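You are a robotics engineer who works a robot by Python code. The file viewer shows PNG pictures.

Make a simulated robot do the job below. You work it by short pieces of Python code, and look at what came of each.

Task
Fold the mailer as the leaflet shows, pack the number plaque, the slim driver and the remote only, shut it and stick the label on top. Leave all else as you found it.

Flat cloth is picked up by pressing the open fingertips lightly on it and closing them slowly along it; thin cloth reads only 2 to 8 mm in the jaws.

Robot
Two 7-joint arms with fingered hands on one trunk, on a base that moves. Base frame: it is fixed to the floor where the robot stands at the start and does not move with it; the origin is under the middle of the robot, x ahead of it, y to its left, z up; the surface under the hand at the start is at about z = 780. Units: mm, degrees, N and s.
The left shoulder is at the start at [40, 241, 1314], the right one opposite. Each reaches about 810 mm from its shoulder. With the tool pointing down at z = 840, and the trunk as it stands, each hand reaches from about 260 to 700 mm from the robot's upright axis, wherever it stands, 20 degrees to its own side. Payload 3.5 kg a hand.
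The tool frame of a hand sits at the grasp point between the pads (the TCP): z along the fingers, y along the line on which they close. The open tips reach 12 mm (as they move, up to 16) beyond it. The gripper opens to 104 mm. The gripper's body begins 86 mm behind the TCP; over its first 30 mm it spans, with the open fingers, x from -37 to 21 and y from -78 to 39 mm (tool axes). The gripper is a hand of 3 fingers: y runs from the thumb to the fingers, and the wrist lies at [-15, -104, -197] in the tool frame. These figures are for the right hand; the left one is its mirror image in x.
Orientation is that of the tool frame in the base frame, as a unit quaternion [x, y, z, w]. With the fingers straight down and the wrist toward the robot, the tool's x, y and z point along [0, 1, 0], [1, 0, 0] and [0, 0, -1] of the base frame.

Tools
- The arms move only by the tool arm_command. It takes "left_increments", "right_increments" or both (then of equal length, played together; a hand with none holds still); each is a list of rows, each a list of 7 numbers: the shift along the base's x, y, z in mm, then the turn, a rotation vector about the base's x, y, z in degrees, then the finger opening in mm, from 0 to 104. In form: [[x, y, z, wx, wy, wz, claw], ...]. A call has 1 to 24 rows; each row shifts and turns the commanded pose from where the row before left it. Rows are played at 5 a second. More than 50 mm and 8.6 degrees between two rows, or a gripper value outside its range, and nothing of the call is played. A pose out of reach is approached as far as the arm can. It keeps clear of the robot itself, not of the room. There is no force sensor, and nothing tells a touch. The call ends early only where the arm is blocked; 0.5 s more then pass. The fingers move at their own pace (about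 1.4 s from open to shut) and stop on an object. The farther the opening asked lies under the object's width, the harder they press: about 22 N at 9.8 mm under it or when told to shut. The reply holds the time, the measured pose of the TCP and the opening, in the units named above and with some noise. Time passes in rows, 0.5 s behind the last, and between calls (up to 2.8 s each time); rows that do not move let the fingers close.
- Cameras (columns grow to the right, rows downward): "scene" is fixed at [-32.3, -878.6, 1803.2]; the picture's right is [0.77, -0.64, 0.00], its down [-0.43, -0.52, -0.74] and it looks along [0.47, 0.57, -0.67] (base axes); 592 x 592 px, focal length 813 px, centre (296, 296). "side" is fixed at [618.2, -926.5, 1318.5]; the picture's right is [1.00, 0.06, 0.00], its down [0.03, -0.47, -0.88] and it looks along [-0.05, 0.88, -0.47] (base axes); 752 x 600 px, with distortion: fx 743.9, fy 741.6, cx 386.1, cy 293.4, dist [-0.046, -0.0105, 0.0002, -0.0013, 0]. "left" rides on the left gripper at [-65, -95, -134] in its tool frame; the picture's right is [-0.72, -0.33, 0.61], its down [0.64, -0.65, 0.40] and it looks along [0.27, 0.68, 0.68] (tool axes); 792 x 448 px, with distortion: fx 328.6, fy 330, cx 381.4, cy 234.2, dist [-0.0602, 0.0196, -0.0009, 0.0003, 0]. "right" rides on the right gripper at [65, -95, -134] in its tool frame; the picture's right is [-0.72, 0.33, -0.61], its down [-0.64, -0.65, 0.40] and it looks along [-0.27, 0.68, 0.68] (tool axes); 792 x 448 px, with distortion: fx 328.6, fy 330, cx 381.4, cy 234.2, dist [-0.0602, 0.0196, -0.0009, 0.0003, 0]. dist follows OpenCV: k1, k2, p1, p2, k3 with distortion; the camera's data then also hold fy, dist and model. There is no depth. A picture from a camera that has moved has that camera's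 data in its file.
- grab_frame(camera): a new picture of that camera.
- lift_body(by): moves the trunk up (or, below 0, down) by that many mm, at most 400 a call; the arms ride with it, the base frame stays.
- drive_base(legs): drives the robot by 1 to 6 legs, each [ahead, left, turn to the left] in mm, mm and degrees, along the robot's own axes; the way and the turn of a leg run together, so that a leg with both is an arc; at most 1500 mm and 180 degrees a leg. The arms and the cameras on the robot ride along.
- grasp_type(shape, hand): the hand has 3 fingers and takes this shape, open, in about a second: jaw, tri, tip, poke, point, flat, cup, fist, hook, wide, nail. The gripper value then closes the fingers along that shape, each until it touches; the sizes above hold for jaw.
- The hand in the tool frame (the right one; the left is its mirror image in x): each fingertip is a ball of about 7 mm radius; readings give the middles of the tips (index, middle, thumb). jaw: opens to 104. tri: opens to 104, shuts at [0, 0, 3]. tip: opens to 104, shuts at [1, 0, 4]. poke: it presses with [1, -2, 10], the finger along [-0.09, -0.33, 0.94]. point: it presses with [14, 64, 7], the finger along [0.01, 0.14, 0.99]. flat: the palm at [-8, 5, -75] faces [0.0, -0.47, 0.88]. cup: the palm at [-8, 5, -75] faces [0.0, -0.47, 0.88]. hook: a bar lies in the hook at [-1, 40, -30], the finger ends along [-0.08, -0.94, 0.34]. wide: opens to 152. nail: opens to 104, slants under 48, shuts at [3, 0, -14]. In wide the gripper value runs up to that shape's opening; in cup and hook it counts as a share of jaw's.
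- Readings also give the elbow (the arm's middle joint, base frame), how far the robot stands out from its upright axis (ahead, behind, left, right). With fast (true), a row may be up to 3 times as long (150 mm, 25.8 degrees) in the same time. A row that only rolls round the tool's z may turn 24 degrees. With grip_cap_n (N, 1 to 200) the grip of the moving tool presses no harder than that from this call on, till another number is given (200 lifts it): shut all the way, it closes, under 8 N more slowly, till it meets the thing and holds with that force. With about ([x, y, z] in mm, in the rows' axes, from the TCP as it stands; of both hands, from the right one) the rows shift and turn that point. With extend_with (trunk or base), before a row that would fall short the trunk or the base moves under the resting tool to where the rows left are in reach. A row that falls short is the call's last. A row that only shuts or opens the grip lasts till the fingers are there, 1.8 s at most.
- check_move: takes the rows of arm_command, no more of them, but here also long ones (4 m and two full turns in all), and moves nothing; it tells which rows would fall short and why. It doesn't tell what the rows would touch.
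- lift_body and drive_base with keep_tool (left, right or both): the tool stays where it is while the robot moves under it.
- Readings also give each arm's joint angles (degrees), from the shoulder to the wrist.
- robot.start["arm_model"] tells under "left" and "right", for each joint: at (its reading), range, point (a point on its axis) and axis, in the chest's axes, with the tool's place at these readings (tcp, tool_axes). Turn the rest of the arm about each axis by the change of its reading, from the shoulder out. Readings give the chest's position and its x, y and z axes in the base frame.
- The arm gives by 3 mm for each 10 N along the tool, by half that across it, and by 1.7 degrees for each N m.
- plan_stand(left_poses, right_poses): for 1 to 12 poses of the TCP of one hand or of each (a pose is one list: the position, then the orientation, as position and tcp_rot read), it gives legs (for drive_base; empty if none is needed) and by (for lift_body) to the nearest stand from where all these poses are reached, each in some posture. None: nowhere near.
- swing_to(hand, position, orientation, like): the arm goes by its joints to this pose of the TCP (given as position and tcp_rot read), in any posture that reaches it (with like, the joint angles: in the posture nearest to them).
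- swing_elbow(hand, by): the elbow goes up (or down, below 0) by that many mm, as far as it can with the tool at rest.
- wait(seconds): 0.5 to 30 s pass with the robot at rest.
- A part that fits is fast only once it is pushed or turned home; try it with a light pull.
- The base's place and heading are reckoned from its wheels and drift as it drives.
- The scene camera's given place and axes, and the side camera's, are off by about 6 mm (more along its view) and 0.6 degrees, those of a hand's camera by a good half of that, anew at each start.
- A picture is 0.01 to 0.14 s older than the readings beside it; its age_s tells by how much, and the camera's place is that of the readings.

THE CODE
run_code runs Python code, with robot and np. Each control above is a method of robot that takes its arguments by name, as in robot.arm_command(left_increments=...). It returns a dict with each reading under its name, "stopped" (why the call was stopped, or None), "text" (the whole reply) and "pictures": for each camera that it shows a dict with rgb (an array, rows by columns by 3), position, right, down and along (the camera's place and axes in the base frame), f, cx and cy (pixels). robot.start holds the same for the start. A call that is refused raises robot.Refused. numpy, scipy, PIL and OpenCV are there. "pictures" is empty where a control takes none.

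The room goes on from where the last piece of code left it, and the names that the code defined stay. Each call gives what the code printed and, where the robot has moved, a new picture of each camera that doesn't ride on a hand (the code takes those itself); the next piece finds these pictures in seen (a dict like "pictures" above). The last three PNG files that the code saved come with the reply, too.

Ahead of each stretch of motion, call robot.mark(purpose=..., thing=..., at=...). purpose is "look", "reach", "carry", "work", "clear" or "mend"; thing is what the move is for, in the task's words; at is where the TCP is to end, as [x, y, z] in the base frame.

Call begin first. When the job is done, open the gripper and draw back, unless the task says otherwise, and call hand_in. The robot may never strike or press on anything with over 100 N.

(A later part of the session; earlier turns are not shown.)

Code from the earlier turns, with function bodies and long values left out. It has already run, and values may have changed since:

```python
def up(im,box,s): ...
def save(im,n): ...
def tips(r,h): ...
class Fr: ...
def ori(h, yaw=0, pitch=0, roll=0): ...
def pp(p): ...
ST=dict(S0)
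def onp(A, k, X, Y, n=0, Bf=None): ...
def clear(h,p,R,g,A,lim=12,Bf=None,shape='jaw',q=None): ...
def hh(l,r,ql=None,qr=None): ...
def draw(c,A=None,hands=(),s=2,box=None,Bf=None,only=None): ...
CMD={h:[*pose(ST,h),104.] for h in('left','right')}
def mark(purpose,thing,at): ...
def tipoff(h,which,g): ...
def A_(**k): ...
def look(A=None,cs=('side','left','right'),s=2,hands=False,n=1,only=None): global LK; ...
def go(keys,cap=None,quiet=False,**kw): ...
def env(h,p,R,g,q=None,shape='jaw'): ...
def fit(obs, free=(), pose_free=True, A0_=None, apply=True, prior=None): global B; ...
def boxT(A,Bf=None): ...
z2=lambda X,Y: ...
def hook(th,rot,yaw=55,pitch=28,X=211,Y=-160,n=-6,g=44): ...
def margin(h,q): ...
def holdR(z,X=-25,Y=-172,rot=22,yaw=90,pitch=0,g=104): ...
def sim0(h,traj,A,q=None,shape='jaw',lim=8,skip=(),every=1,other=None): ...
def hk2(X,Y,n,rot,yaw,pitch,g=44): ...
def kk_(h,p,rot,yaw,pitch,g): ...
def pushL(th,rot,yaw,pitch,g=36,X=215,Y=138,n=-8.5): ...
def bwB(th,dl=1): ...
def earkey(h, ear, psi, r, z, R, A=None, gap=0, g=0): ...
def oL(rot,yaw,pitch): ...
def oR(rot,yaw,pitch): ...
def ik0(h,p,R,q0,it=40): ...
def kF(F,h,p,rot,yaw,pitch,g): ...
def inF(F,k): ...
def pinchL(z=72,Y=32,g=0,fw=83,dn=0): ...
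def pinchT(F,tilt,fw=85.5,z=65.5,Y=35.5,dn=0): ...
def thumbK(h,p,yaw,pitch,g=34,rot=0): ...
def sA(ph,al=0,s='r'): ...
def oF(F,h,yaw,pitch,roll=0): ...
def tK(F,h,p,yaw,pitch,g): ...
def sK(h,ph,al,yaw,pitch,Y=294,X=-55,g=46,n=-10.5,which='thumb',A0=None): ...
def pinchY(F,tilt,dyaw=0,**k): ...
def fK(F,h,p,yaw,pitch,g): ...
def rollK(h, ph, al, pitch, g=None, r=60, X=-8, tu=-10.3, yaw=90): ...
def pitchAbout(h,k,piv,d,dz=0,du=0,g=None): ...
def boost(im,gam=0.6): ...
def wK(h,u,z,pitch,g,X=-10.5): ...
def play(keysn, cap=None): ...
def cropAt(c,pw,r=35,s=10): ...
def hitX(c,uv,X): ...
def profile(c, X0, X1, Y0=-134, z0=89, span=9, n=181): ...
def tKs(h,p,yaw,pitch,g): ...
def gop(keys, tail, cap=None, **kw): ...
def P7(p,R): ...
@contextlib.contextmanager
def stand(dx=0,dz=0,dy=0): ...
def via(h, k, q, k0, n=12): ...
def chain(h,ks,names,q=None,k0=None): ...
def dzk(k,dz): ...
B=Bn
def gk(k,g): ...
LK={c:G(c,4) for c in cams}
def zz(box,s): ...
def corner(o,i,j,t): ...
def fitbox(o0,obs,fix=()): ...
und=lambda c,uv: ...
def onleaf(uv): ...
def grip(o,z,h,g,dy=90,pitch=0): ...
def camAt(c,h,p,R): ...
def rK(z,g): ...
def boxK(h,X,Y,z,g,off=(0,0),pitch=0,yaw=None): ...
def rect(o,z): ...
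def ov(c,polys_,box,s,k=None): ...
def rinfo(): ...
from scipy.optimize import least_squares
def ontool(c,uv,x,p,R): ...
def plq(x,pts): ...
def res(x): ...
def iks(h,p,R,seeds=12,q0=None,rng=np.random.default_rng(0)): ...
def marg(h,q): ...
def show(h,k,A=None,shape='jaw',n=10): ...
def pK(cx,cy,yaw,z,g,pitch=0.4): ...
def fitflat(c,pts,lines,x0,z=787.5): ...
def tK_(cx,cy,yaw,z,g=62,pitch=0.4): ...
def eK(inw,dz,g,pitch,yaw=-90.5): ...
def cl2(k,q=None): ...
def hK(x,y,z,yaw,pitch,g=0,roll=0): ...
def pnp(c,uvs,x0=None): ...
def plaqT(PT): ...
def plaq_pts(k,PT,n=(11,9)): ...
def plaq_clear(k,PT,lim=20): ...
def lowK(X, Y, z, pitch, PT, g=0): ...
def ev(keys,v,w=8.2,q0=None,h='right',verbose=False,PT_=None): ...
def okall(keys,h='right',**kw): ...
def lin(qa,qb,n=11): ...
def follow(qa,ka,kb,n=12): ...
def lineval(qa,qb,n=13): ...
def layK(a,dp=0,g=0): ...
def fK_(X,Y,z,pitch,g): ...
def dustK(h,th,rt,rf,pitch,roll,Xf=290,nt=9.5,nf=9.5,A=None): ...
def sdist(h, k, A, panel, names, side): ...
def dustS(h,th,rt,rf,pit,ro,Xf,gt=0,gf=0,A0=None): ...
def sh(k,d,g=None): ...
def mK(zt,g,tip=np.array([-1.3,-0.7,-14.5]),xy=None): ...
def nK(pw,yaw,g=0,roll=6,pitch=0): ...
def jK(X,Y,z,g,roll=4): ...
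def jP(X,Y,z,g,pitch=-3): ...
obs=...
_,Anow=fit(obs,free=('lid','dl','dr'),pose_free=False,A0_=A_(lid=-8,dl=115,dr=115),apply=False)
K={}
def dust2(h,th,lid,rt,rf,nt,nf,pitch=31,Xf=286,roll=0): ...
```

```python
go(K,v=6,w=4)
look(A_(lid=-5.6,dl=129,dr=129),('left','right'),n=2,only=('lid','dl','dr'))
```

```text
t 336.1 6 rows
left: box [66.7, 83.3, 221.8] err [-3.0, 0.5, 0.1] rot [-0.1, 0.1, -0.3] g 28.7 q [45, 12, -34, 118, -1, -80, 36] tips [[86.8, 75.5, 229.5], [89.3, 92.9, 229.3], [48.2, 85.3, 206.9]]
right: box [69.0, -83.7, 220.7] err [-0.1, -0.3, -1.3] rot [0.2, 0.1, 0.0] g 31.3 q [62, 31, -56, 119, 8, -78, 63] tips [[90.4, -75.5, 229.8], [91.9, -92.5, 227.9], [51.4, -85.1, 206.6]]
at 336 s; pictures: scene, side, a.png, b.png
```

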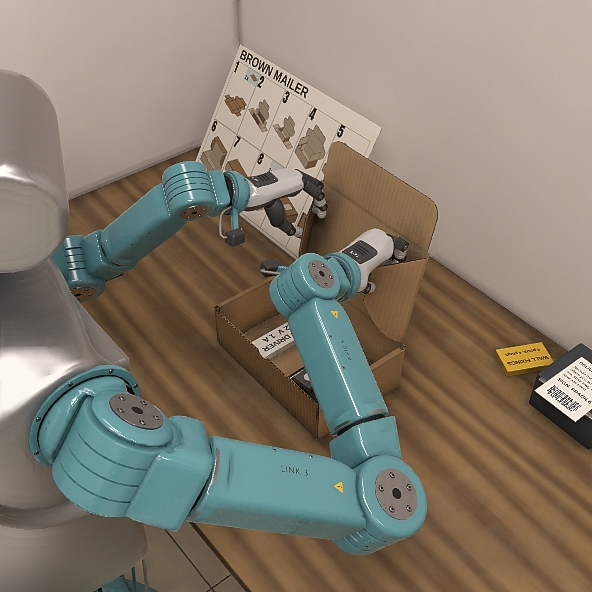

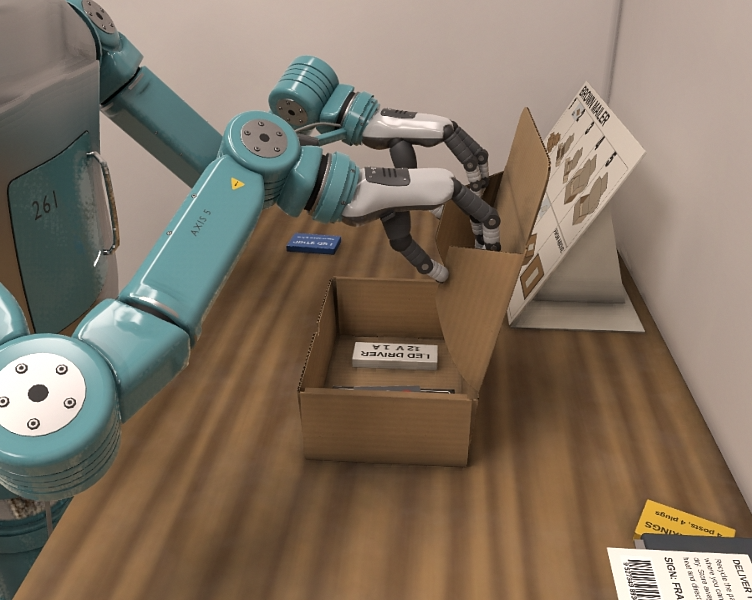

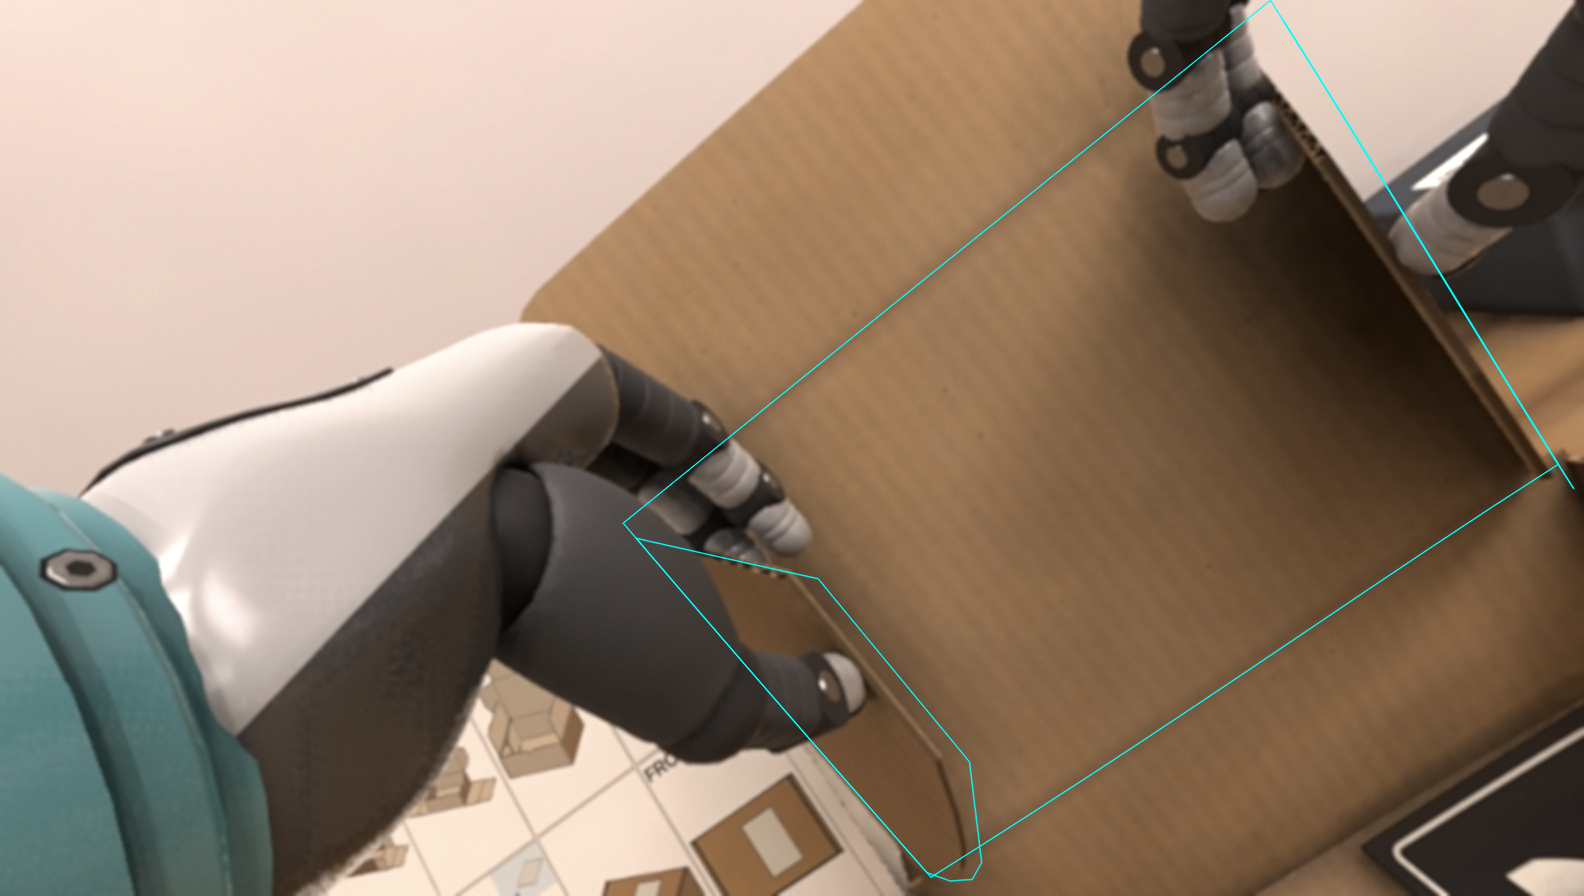

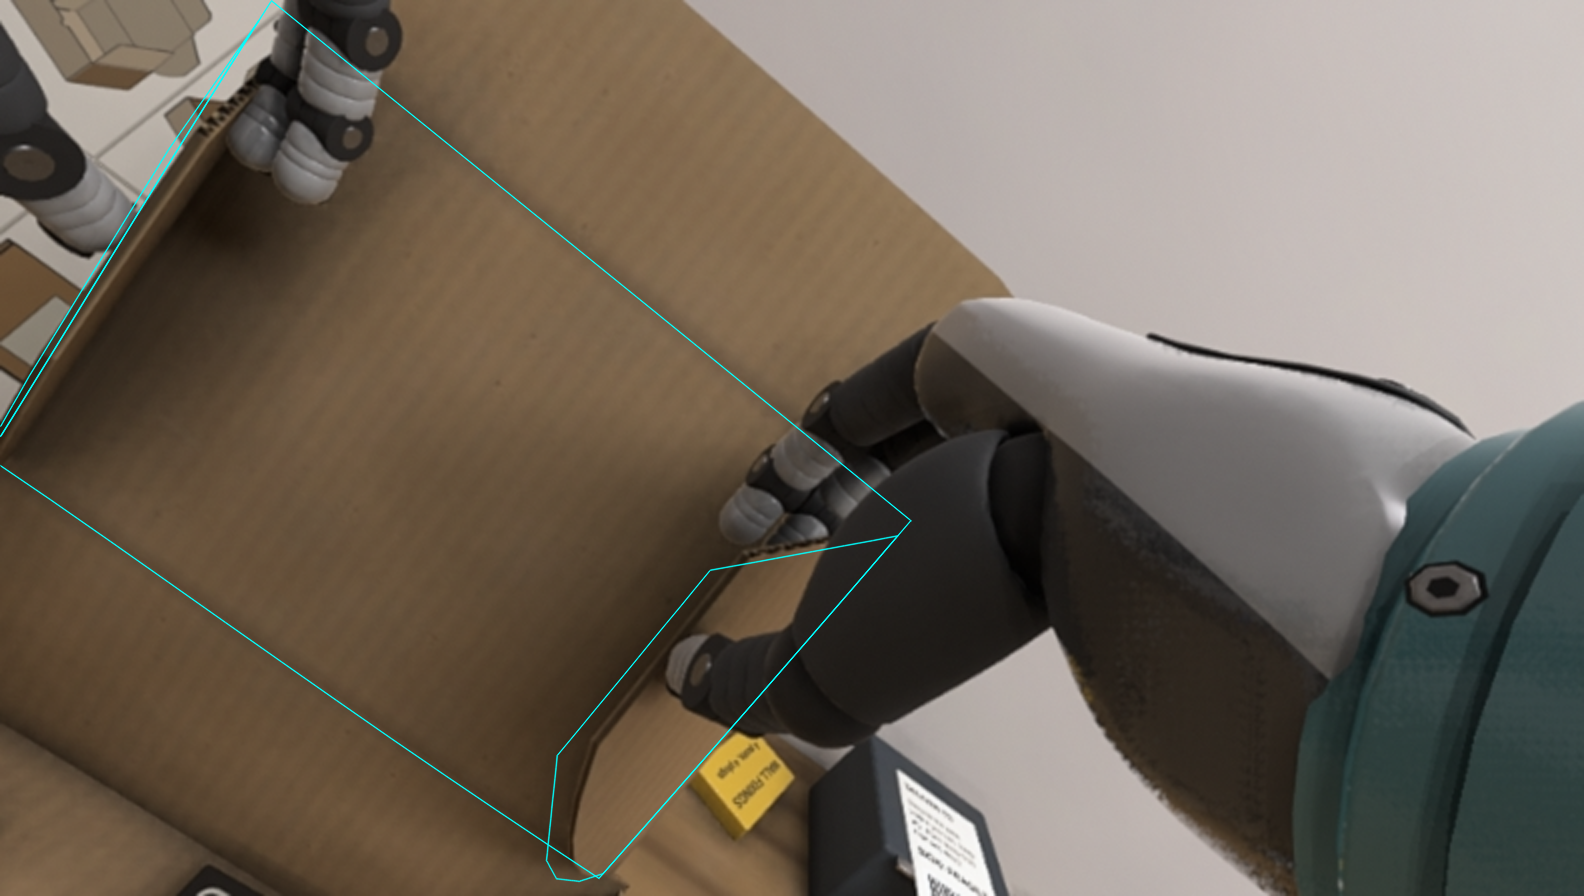

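```python
save(draw(LK['side'],A_(lid=-9,dl=126,dr=126),s=4,box=(270,90,570,480),only=('lid','dl','dr','tuck','fw','sr')),'a.png')
save(up(LK['scene']['rgb'],(200,120,460,450),4),'b.png')
```

```text
at 336 s; pictures: a.png, b.png
```

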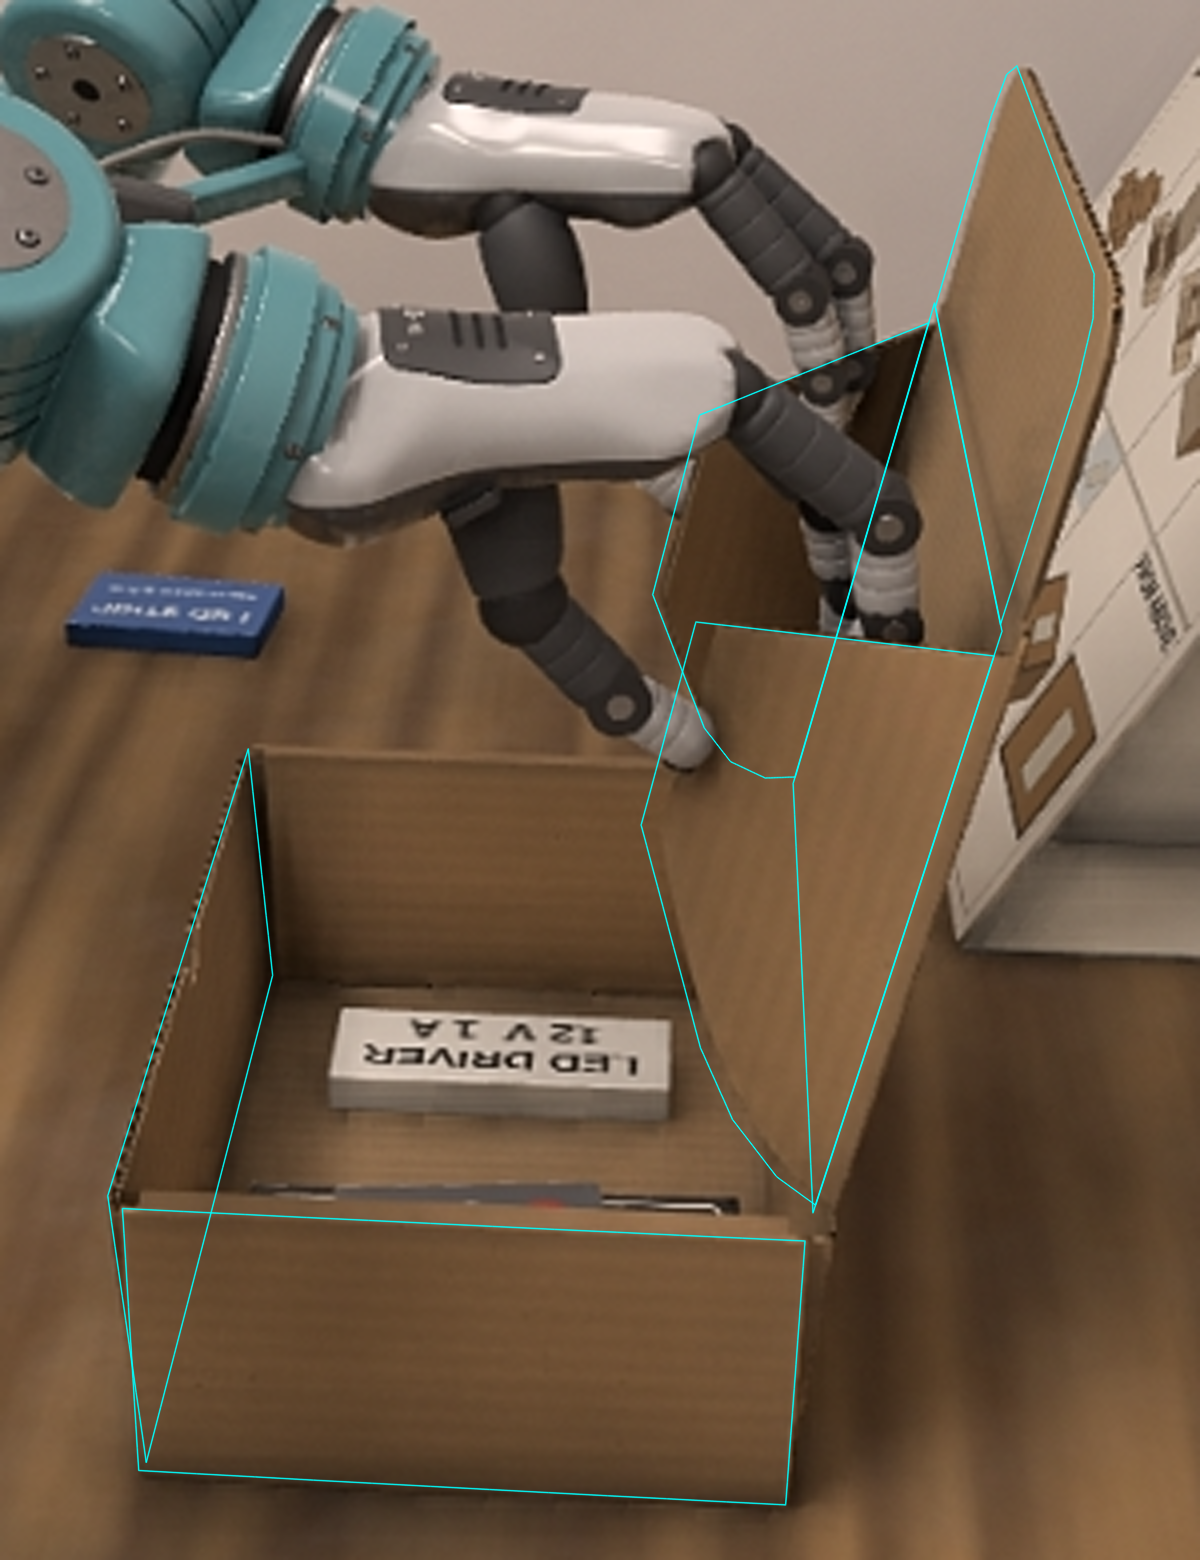

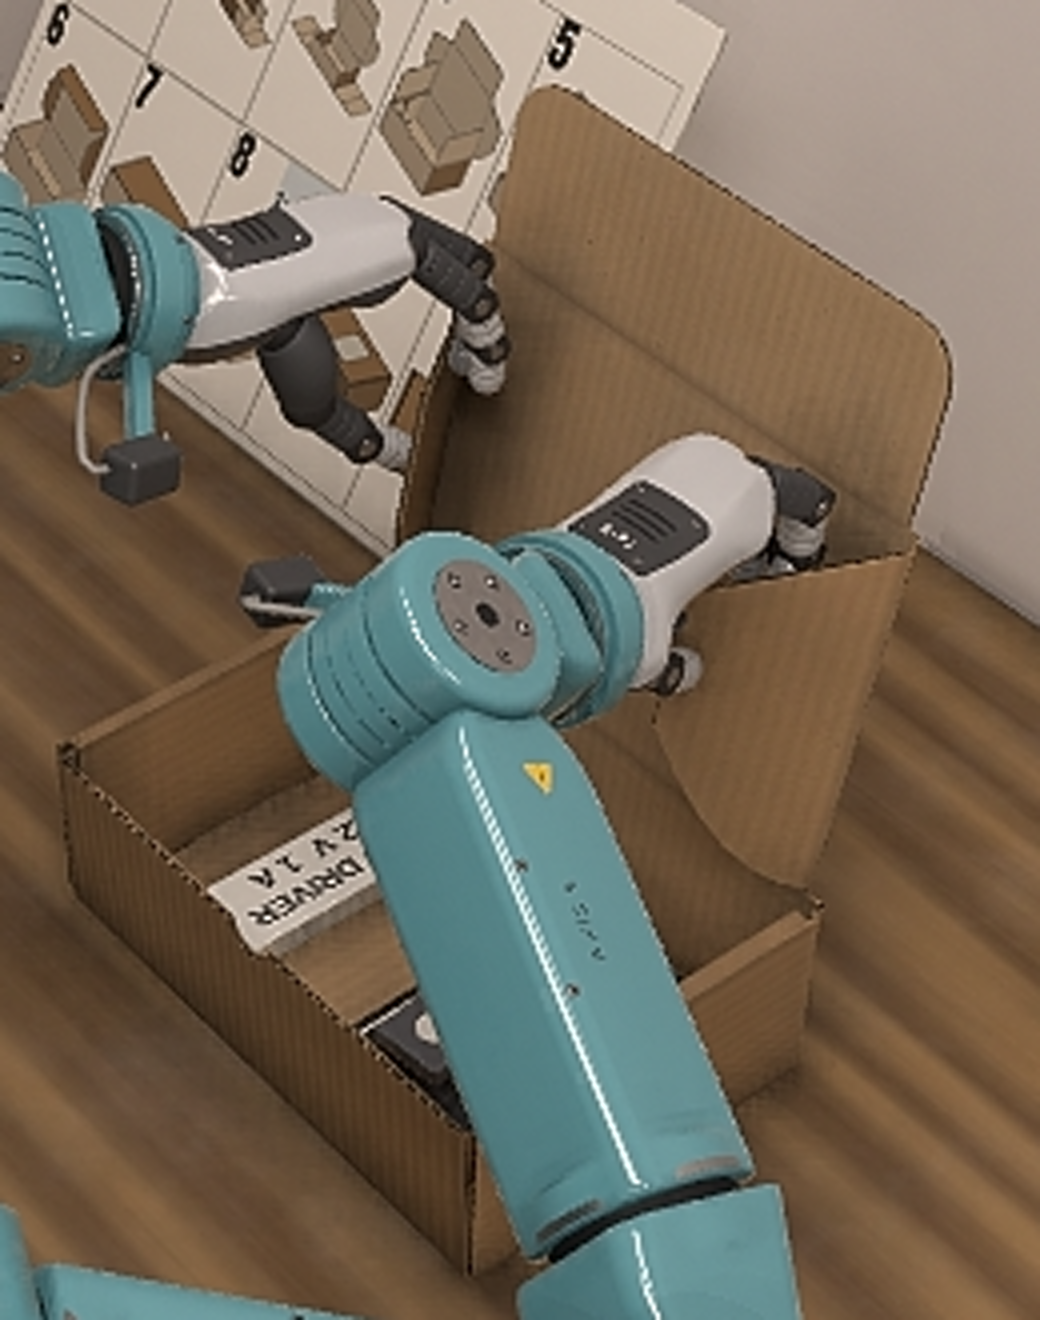

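```python
fs=zz((270,90,570,480),4); fe=zz((200,120,460,450),4)
obs=[('left','dl',310,202,0,z2(795,573)),('left','dl',250,202,0,z2(941,759)),('left','dr',310,-202,0,z2(1322,157)),
     ('right','dr',310,-202,0,z2(745,551)),('right','dr',250,-202,0,z2(594,742)),('right','dl',310,202,0,z2(199,134)),
     ('side','dr',310,-202,0,fs(713,624)),('side','dr',250,-202,0,fs(655,827)),('side','dr',338,-122,0,fs(1012,657)),('side','dl',250,202,0,fs(662,598)),('side','dl',338,122,0,fs(937,320)),
     ('scene','dr',338,-122,0,fe(912,553)),('scene','dr',250,-202,0,fe(652,718)),('scene','bw',174.5,-130,0,fe(818,905)),('side','bw',174.5,-130,0,fs(828,1238))]
_,Anow=fit(obs,free=('bw','lid','dl','dr'),pose_free=False,A0_=A_(lid=-8,dl=125,dr=125),apply=False)
for h,nm in(('left','dl'),('right','dr')):
    T=boxT(Anow)[nm]; print(h,'tips in flap frame',pp((tips(ST,h)-T[:3,3])@T[:3,:3]-[0,0,1.5]))
```

```text
pose [584.3, -169.9, -0.8] {'bw': 84.3, 'lid': -5.5, 'dl': 125.3, 'dr': 126.5} res [5.3, 6.5, 6.3, 6.6, 6.9, 0.7, 0.6, 1.0, 0.4, 1.0, 1.3, 1.1, 1.6, 0.3, 1.8]
left tips in flap frame [[310.6, 177.7, 17.5], [310.9, 165.6, 4.8], [281.0, 199.4, -9.9]]
right tips in flap frame [[311.6, -175.3, 18.4], [310.1, -163.7, 5.8], [281.3, -196.8, -9.3]]
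at 336 s; pictures: none, as the robot has not moved
```

```python
def aboutHinge(h,k,deg,A,g=None,dr=0):
    s=-1 if h=='right' else 1; nm='dr' if h=='right' else 'dl'
    T0=boxT(A)[nm]; A2=dict(A); A2[nm]=A[nm]+deg; T1=boxT(A2)[nm]; M=T1@np.linalg.inv(T0)
    return (M[:3,:3]@k[0]+M[:3,3]+T1[:3,1]*s*dr,M[:3,:3]@k[1],k[2] if g is None else g)
K={h:[aboutHinge(h,CMD[h],d,Anow,dr=-3)] for h,d in(('left',5),('right',4))}
print(hh(K['left'][0],K['right'][0]))
go(K,v=5,w=3)
look(dict(Anow,dl=130,dr=130.5),('side','left','right'),n=1,only=('lid','dl','dr'))
save(draw(LK['side'],dict(Anow,dl=130,dr=130.5),s=4,box=(270,90,570,480),only=('lid','dl','dr')),'a.png')
```

```text
(12.4, 'cam', 'cam')
t 337.2 3 rows
left: box [74.3, 81.1, 221.2] err [-1.1, 0.6, 0.6] rot [-0.0, -0.2, -0.5] g 30.1 q [49, 13, -40, 115, -6, -83, 44] tips [[95.0, 74.9, 228.8], [96.0, 92.4, 229.0], [54.9, 80.4, 205.9]]
right: box [74.2, -82.1, 221.3] err [0.1, -0.1, 0.3] rot [-0.1, -0.1, 0.4] g 32.3 q [63, 28, -57, 117, 5, -82, 64] tips [[96.0, -75.0, 230.3], [96.4, -92.1, 228.8], [55.3, -83.5, 207.1]]
at 337 s; pictures: scene, side, b.png, c.png, a.png
```

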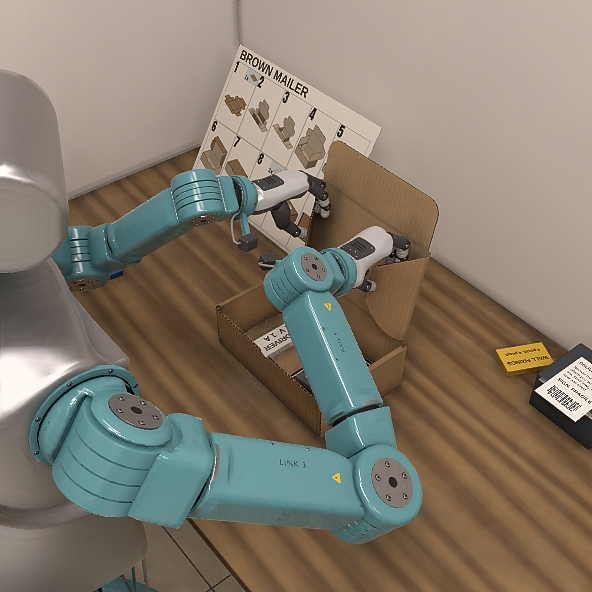

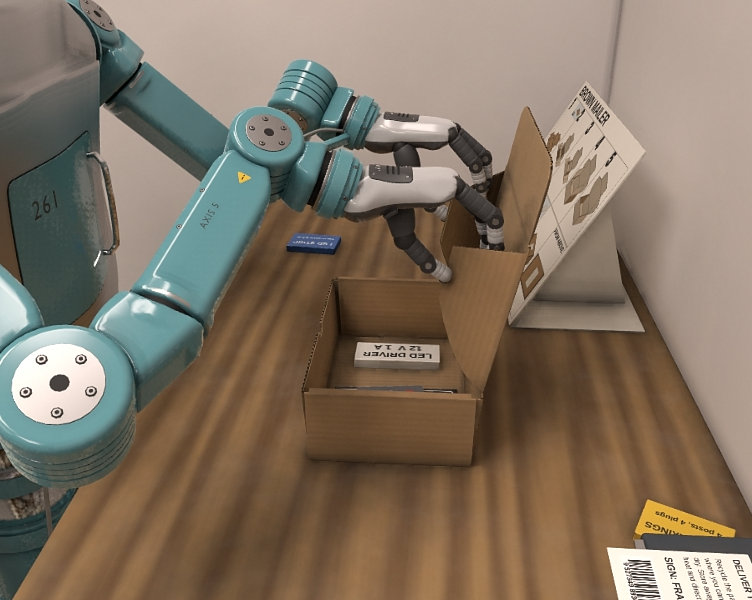

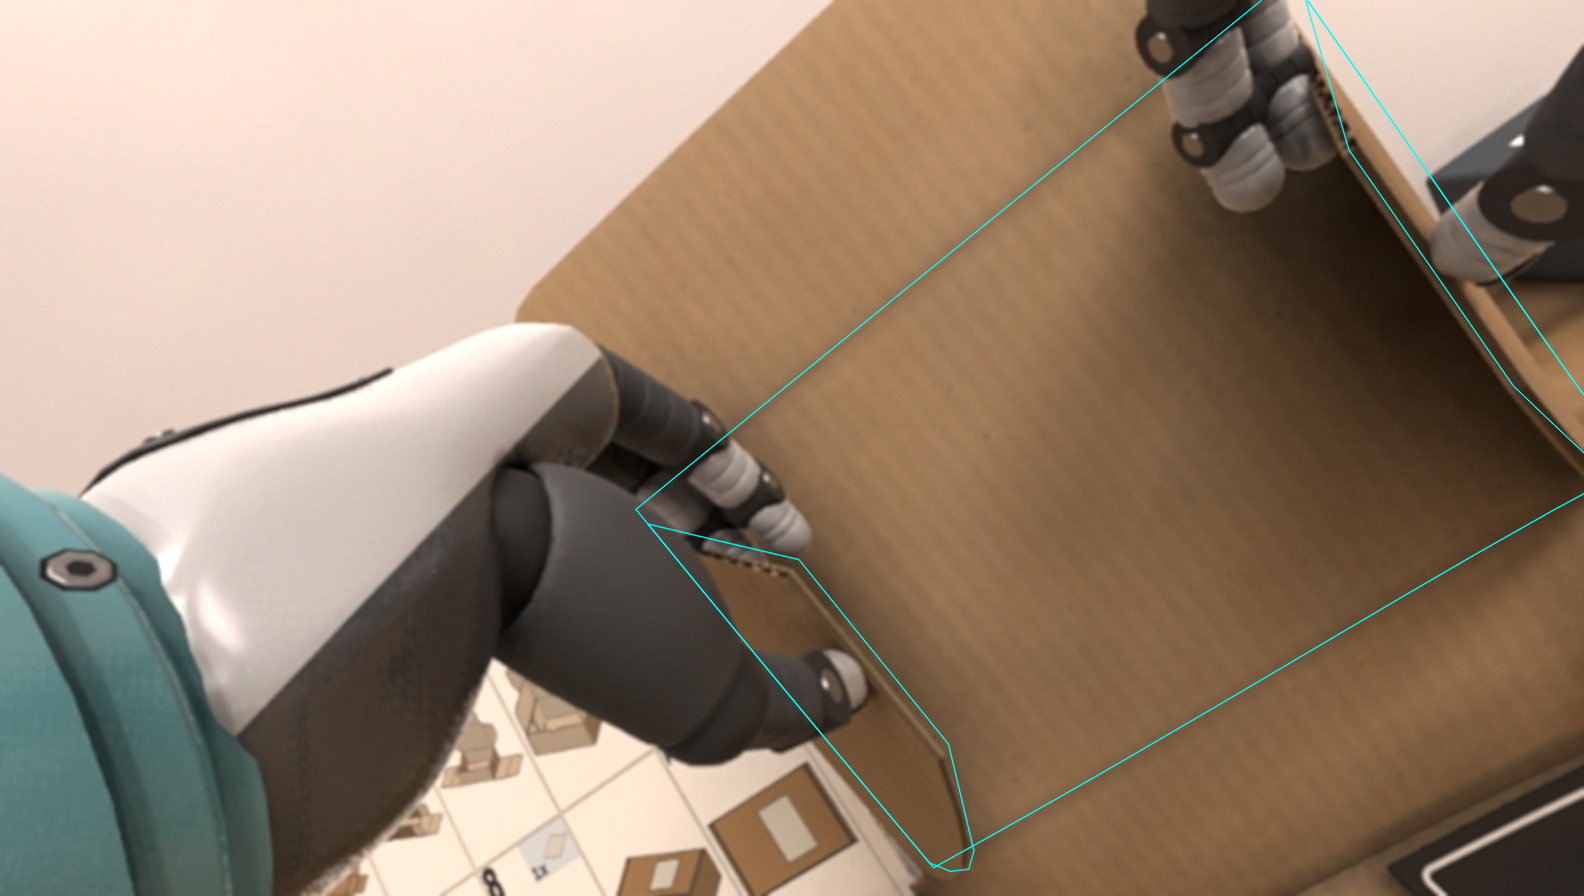

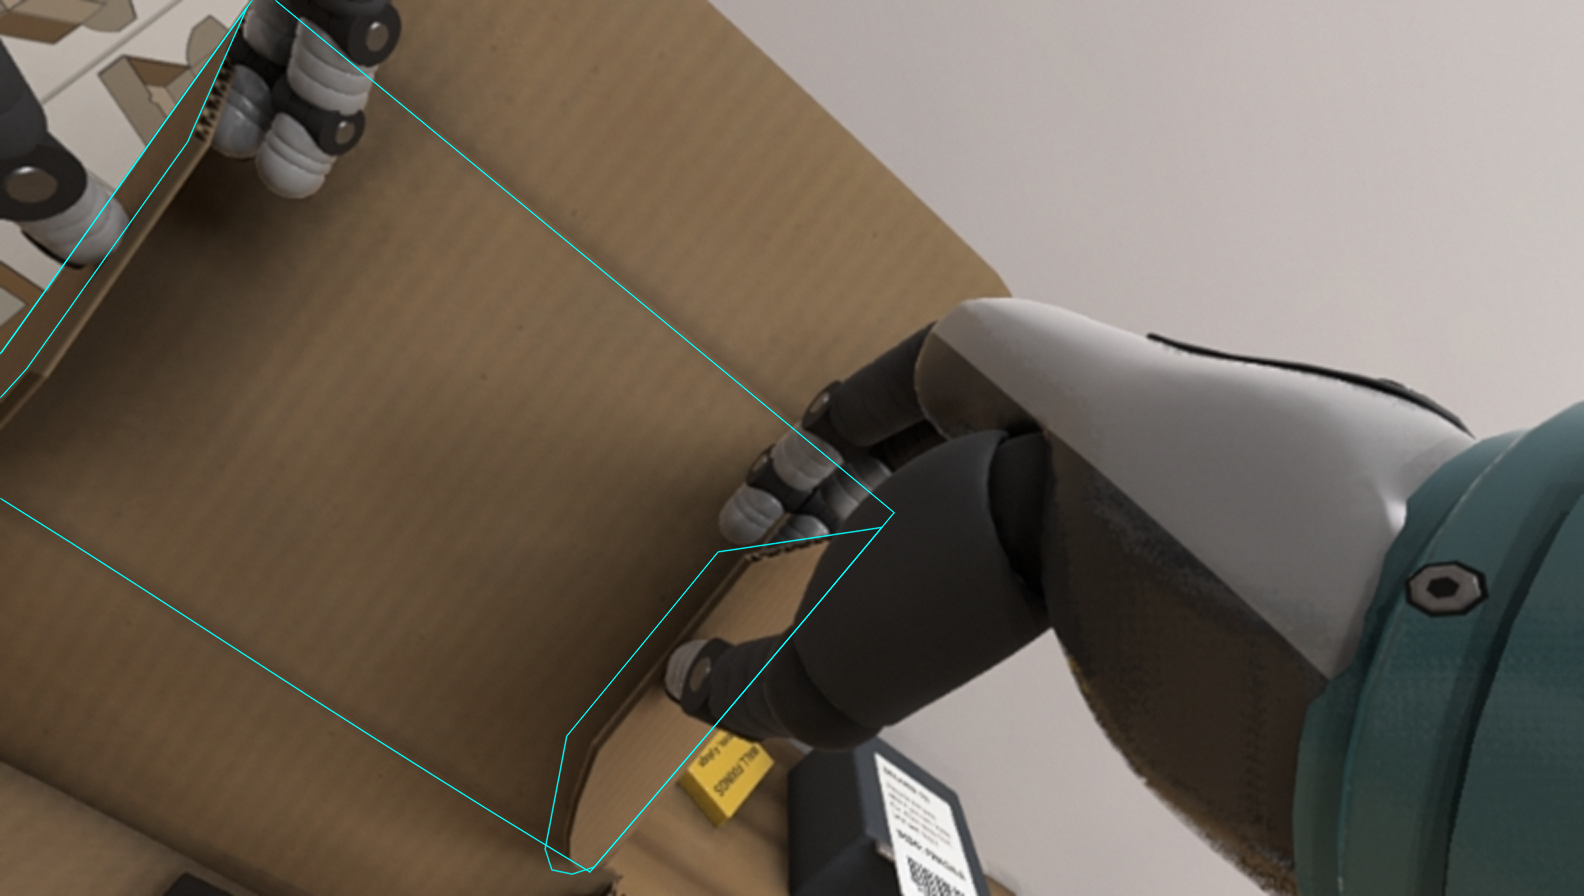

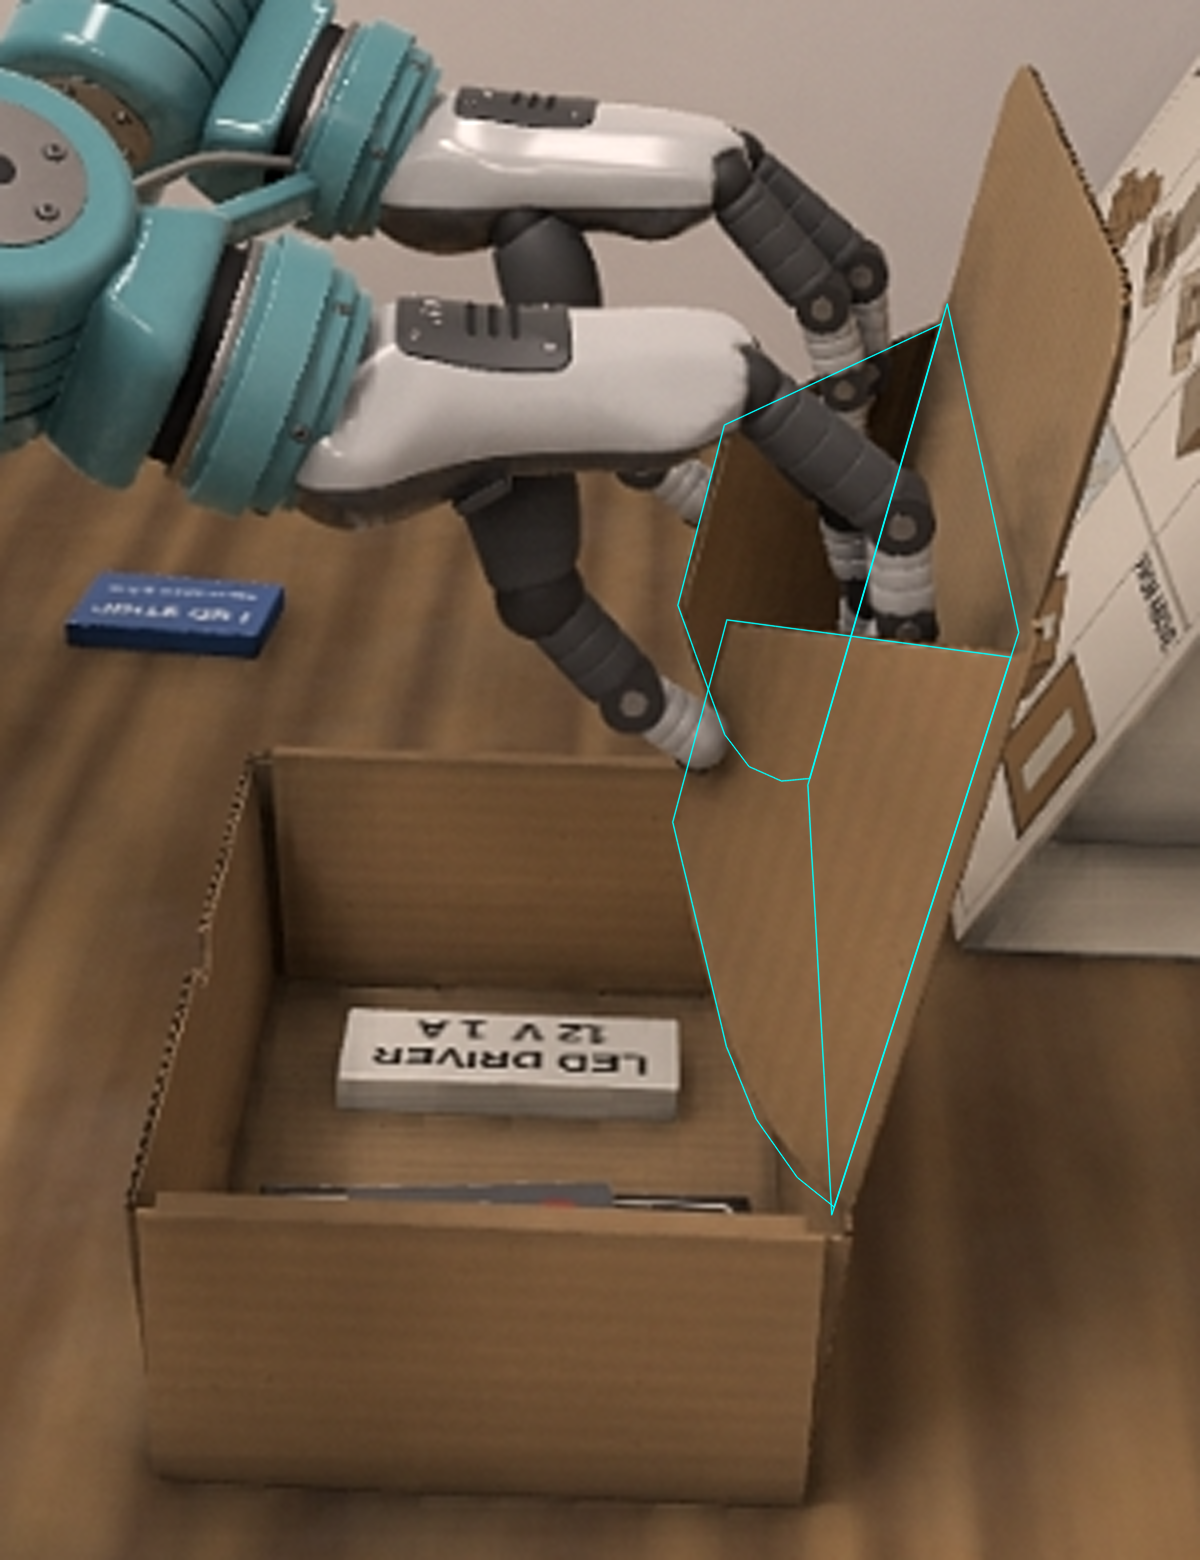

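```python
B=Fr(589.5,-169.9,-0.8)
K={}
for h in('left','right'):
    K[h]=[dustS(h,114,68,42,30,0,287,gt=0,gf=14,A0=A_(bw=85.5,lid=-3.5))[0],dustS(h,96,64,40,28,0,289,gt=0,gf=12,A0=A_(bw=86.5,lid=-2))[0],dustS(h,78,62,36,26,0,292,gt=2,gf=12,A0=A_(bw=87,lid=-1))[0]]
    print(h,[(np.round(B.l(k[0])).astype(int).tolist(),round(k[2])) for k in K[h]],[clear(h,*k,A_(dl=88,dr=88,lid=-2),lim=6) for k in K[h][1:]])
mark('clear','dust flaps',K['right'][-1][0])
go(K,v=14,w=7,gs=10)
look(A_(dl=86,dr=86),('side','left','right'),n=2,only=('lid','dl','dr','tuck','sr','fw'))
save(draw(LK['side'],A_(dl=86,dr=86),s=4,box=(270,90,570,480),only=('lid','dl','dr','tuck','sr','fw')),'a.png')
```

```text
left [([63, 91, 226], 41), ([57, 104, 228], 52), ([56, 117, 230], 61)] [{'dl:thumb': -8.9}, {}]
right [([63, -91, 226], 41), ([57, -104, 228], 52), ([56, -117, 230], 61)] [{'dr:thumb': -8.9}, {}]
t 339.7 10 rows
left: box [54.9, 116.1, 230.4] err [-0.8, -0.7, 0.7] rot [-0.1, -0.3, -0.1] g 59.8 q [62, 34, -34, 91, 89, -63, -32] tips [[64.5, 82.4, 243.4], [79.8, 88.0, 243.7], [40.7, 145.5, 210.5]]
right: box [56.0, -116.6, 229.3] err [0.4, 0.1, -0.4] rot [0.0, 0.1, -0.1] g 61.2 q [76, 48, -60, 94, 104, -46, -32] tips [[66.1, -82.2, 241.5], [81.0, -88.7, 241.9], [41.8, -145.4, 209.8]]
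at 340 s; pictures: scene, side, b.png, c.png, a.png
```

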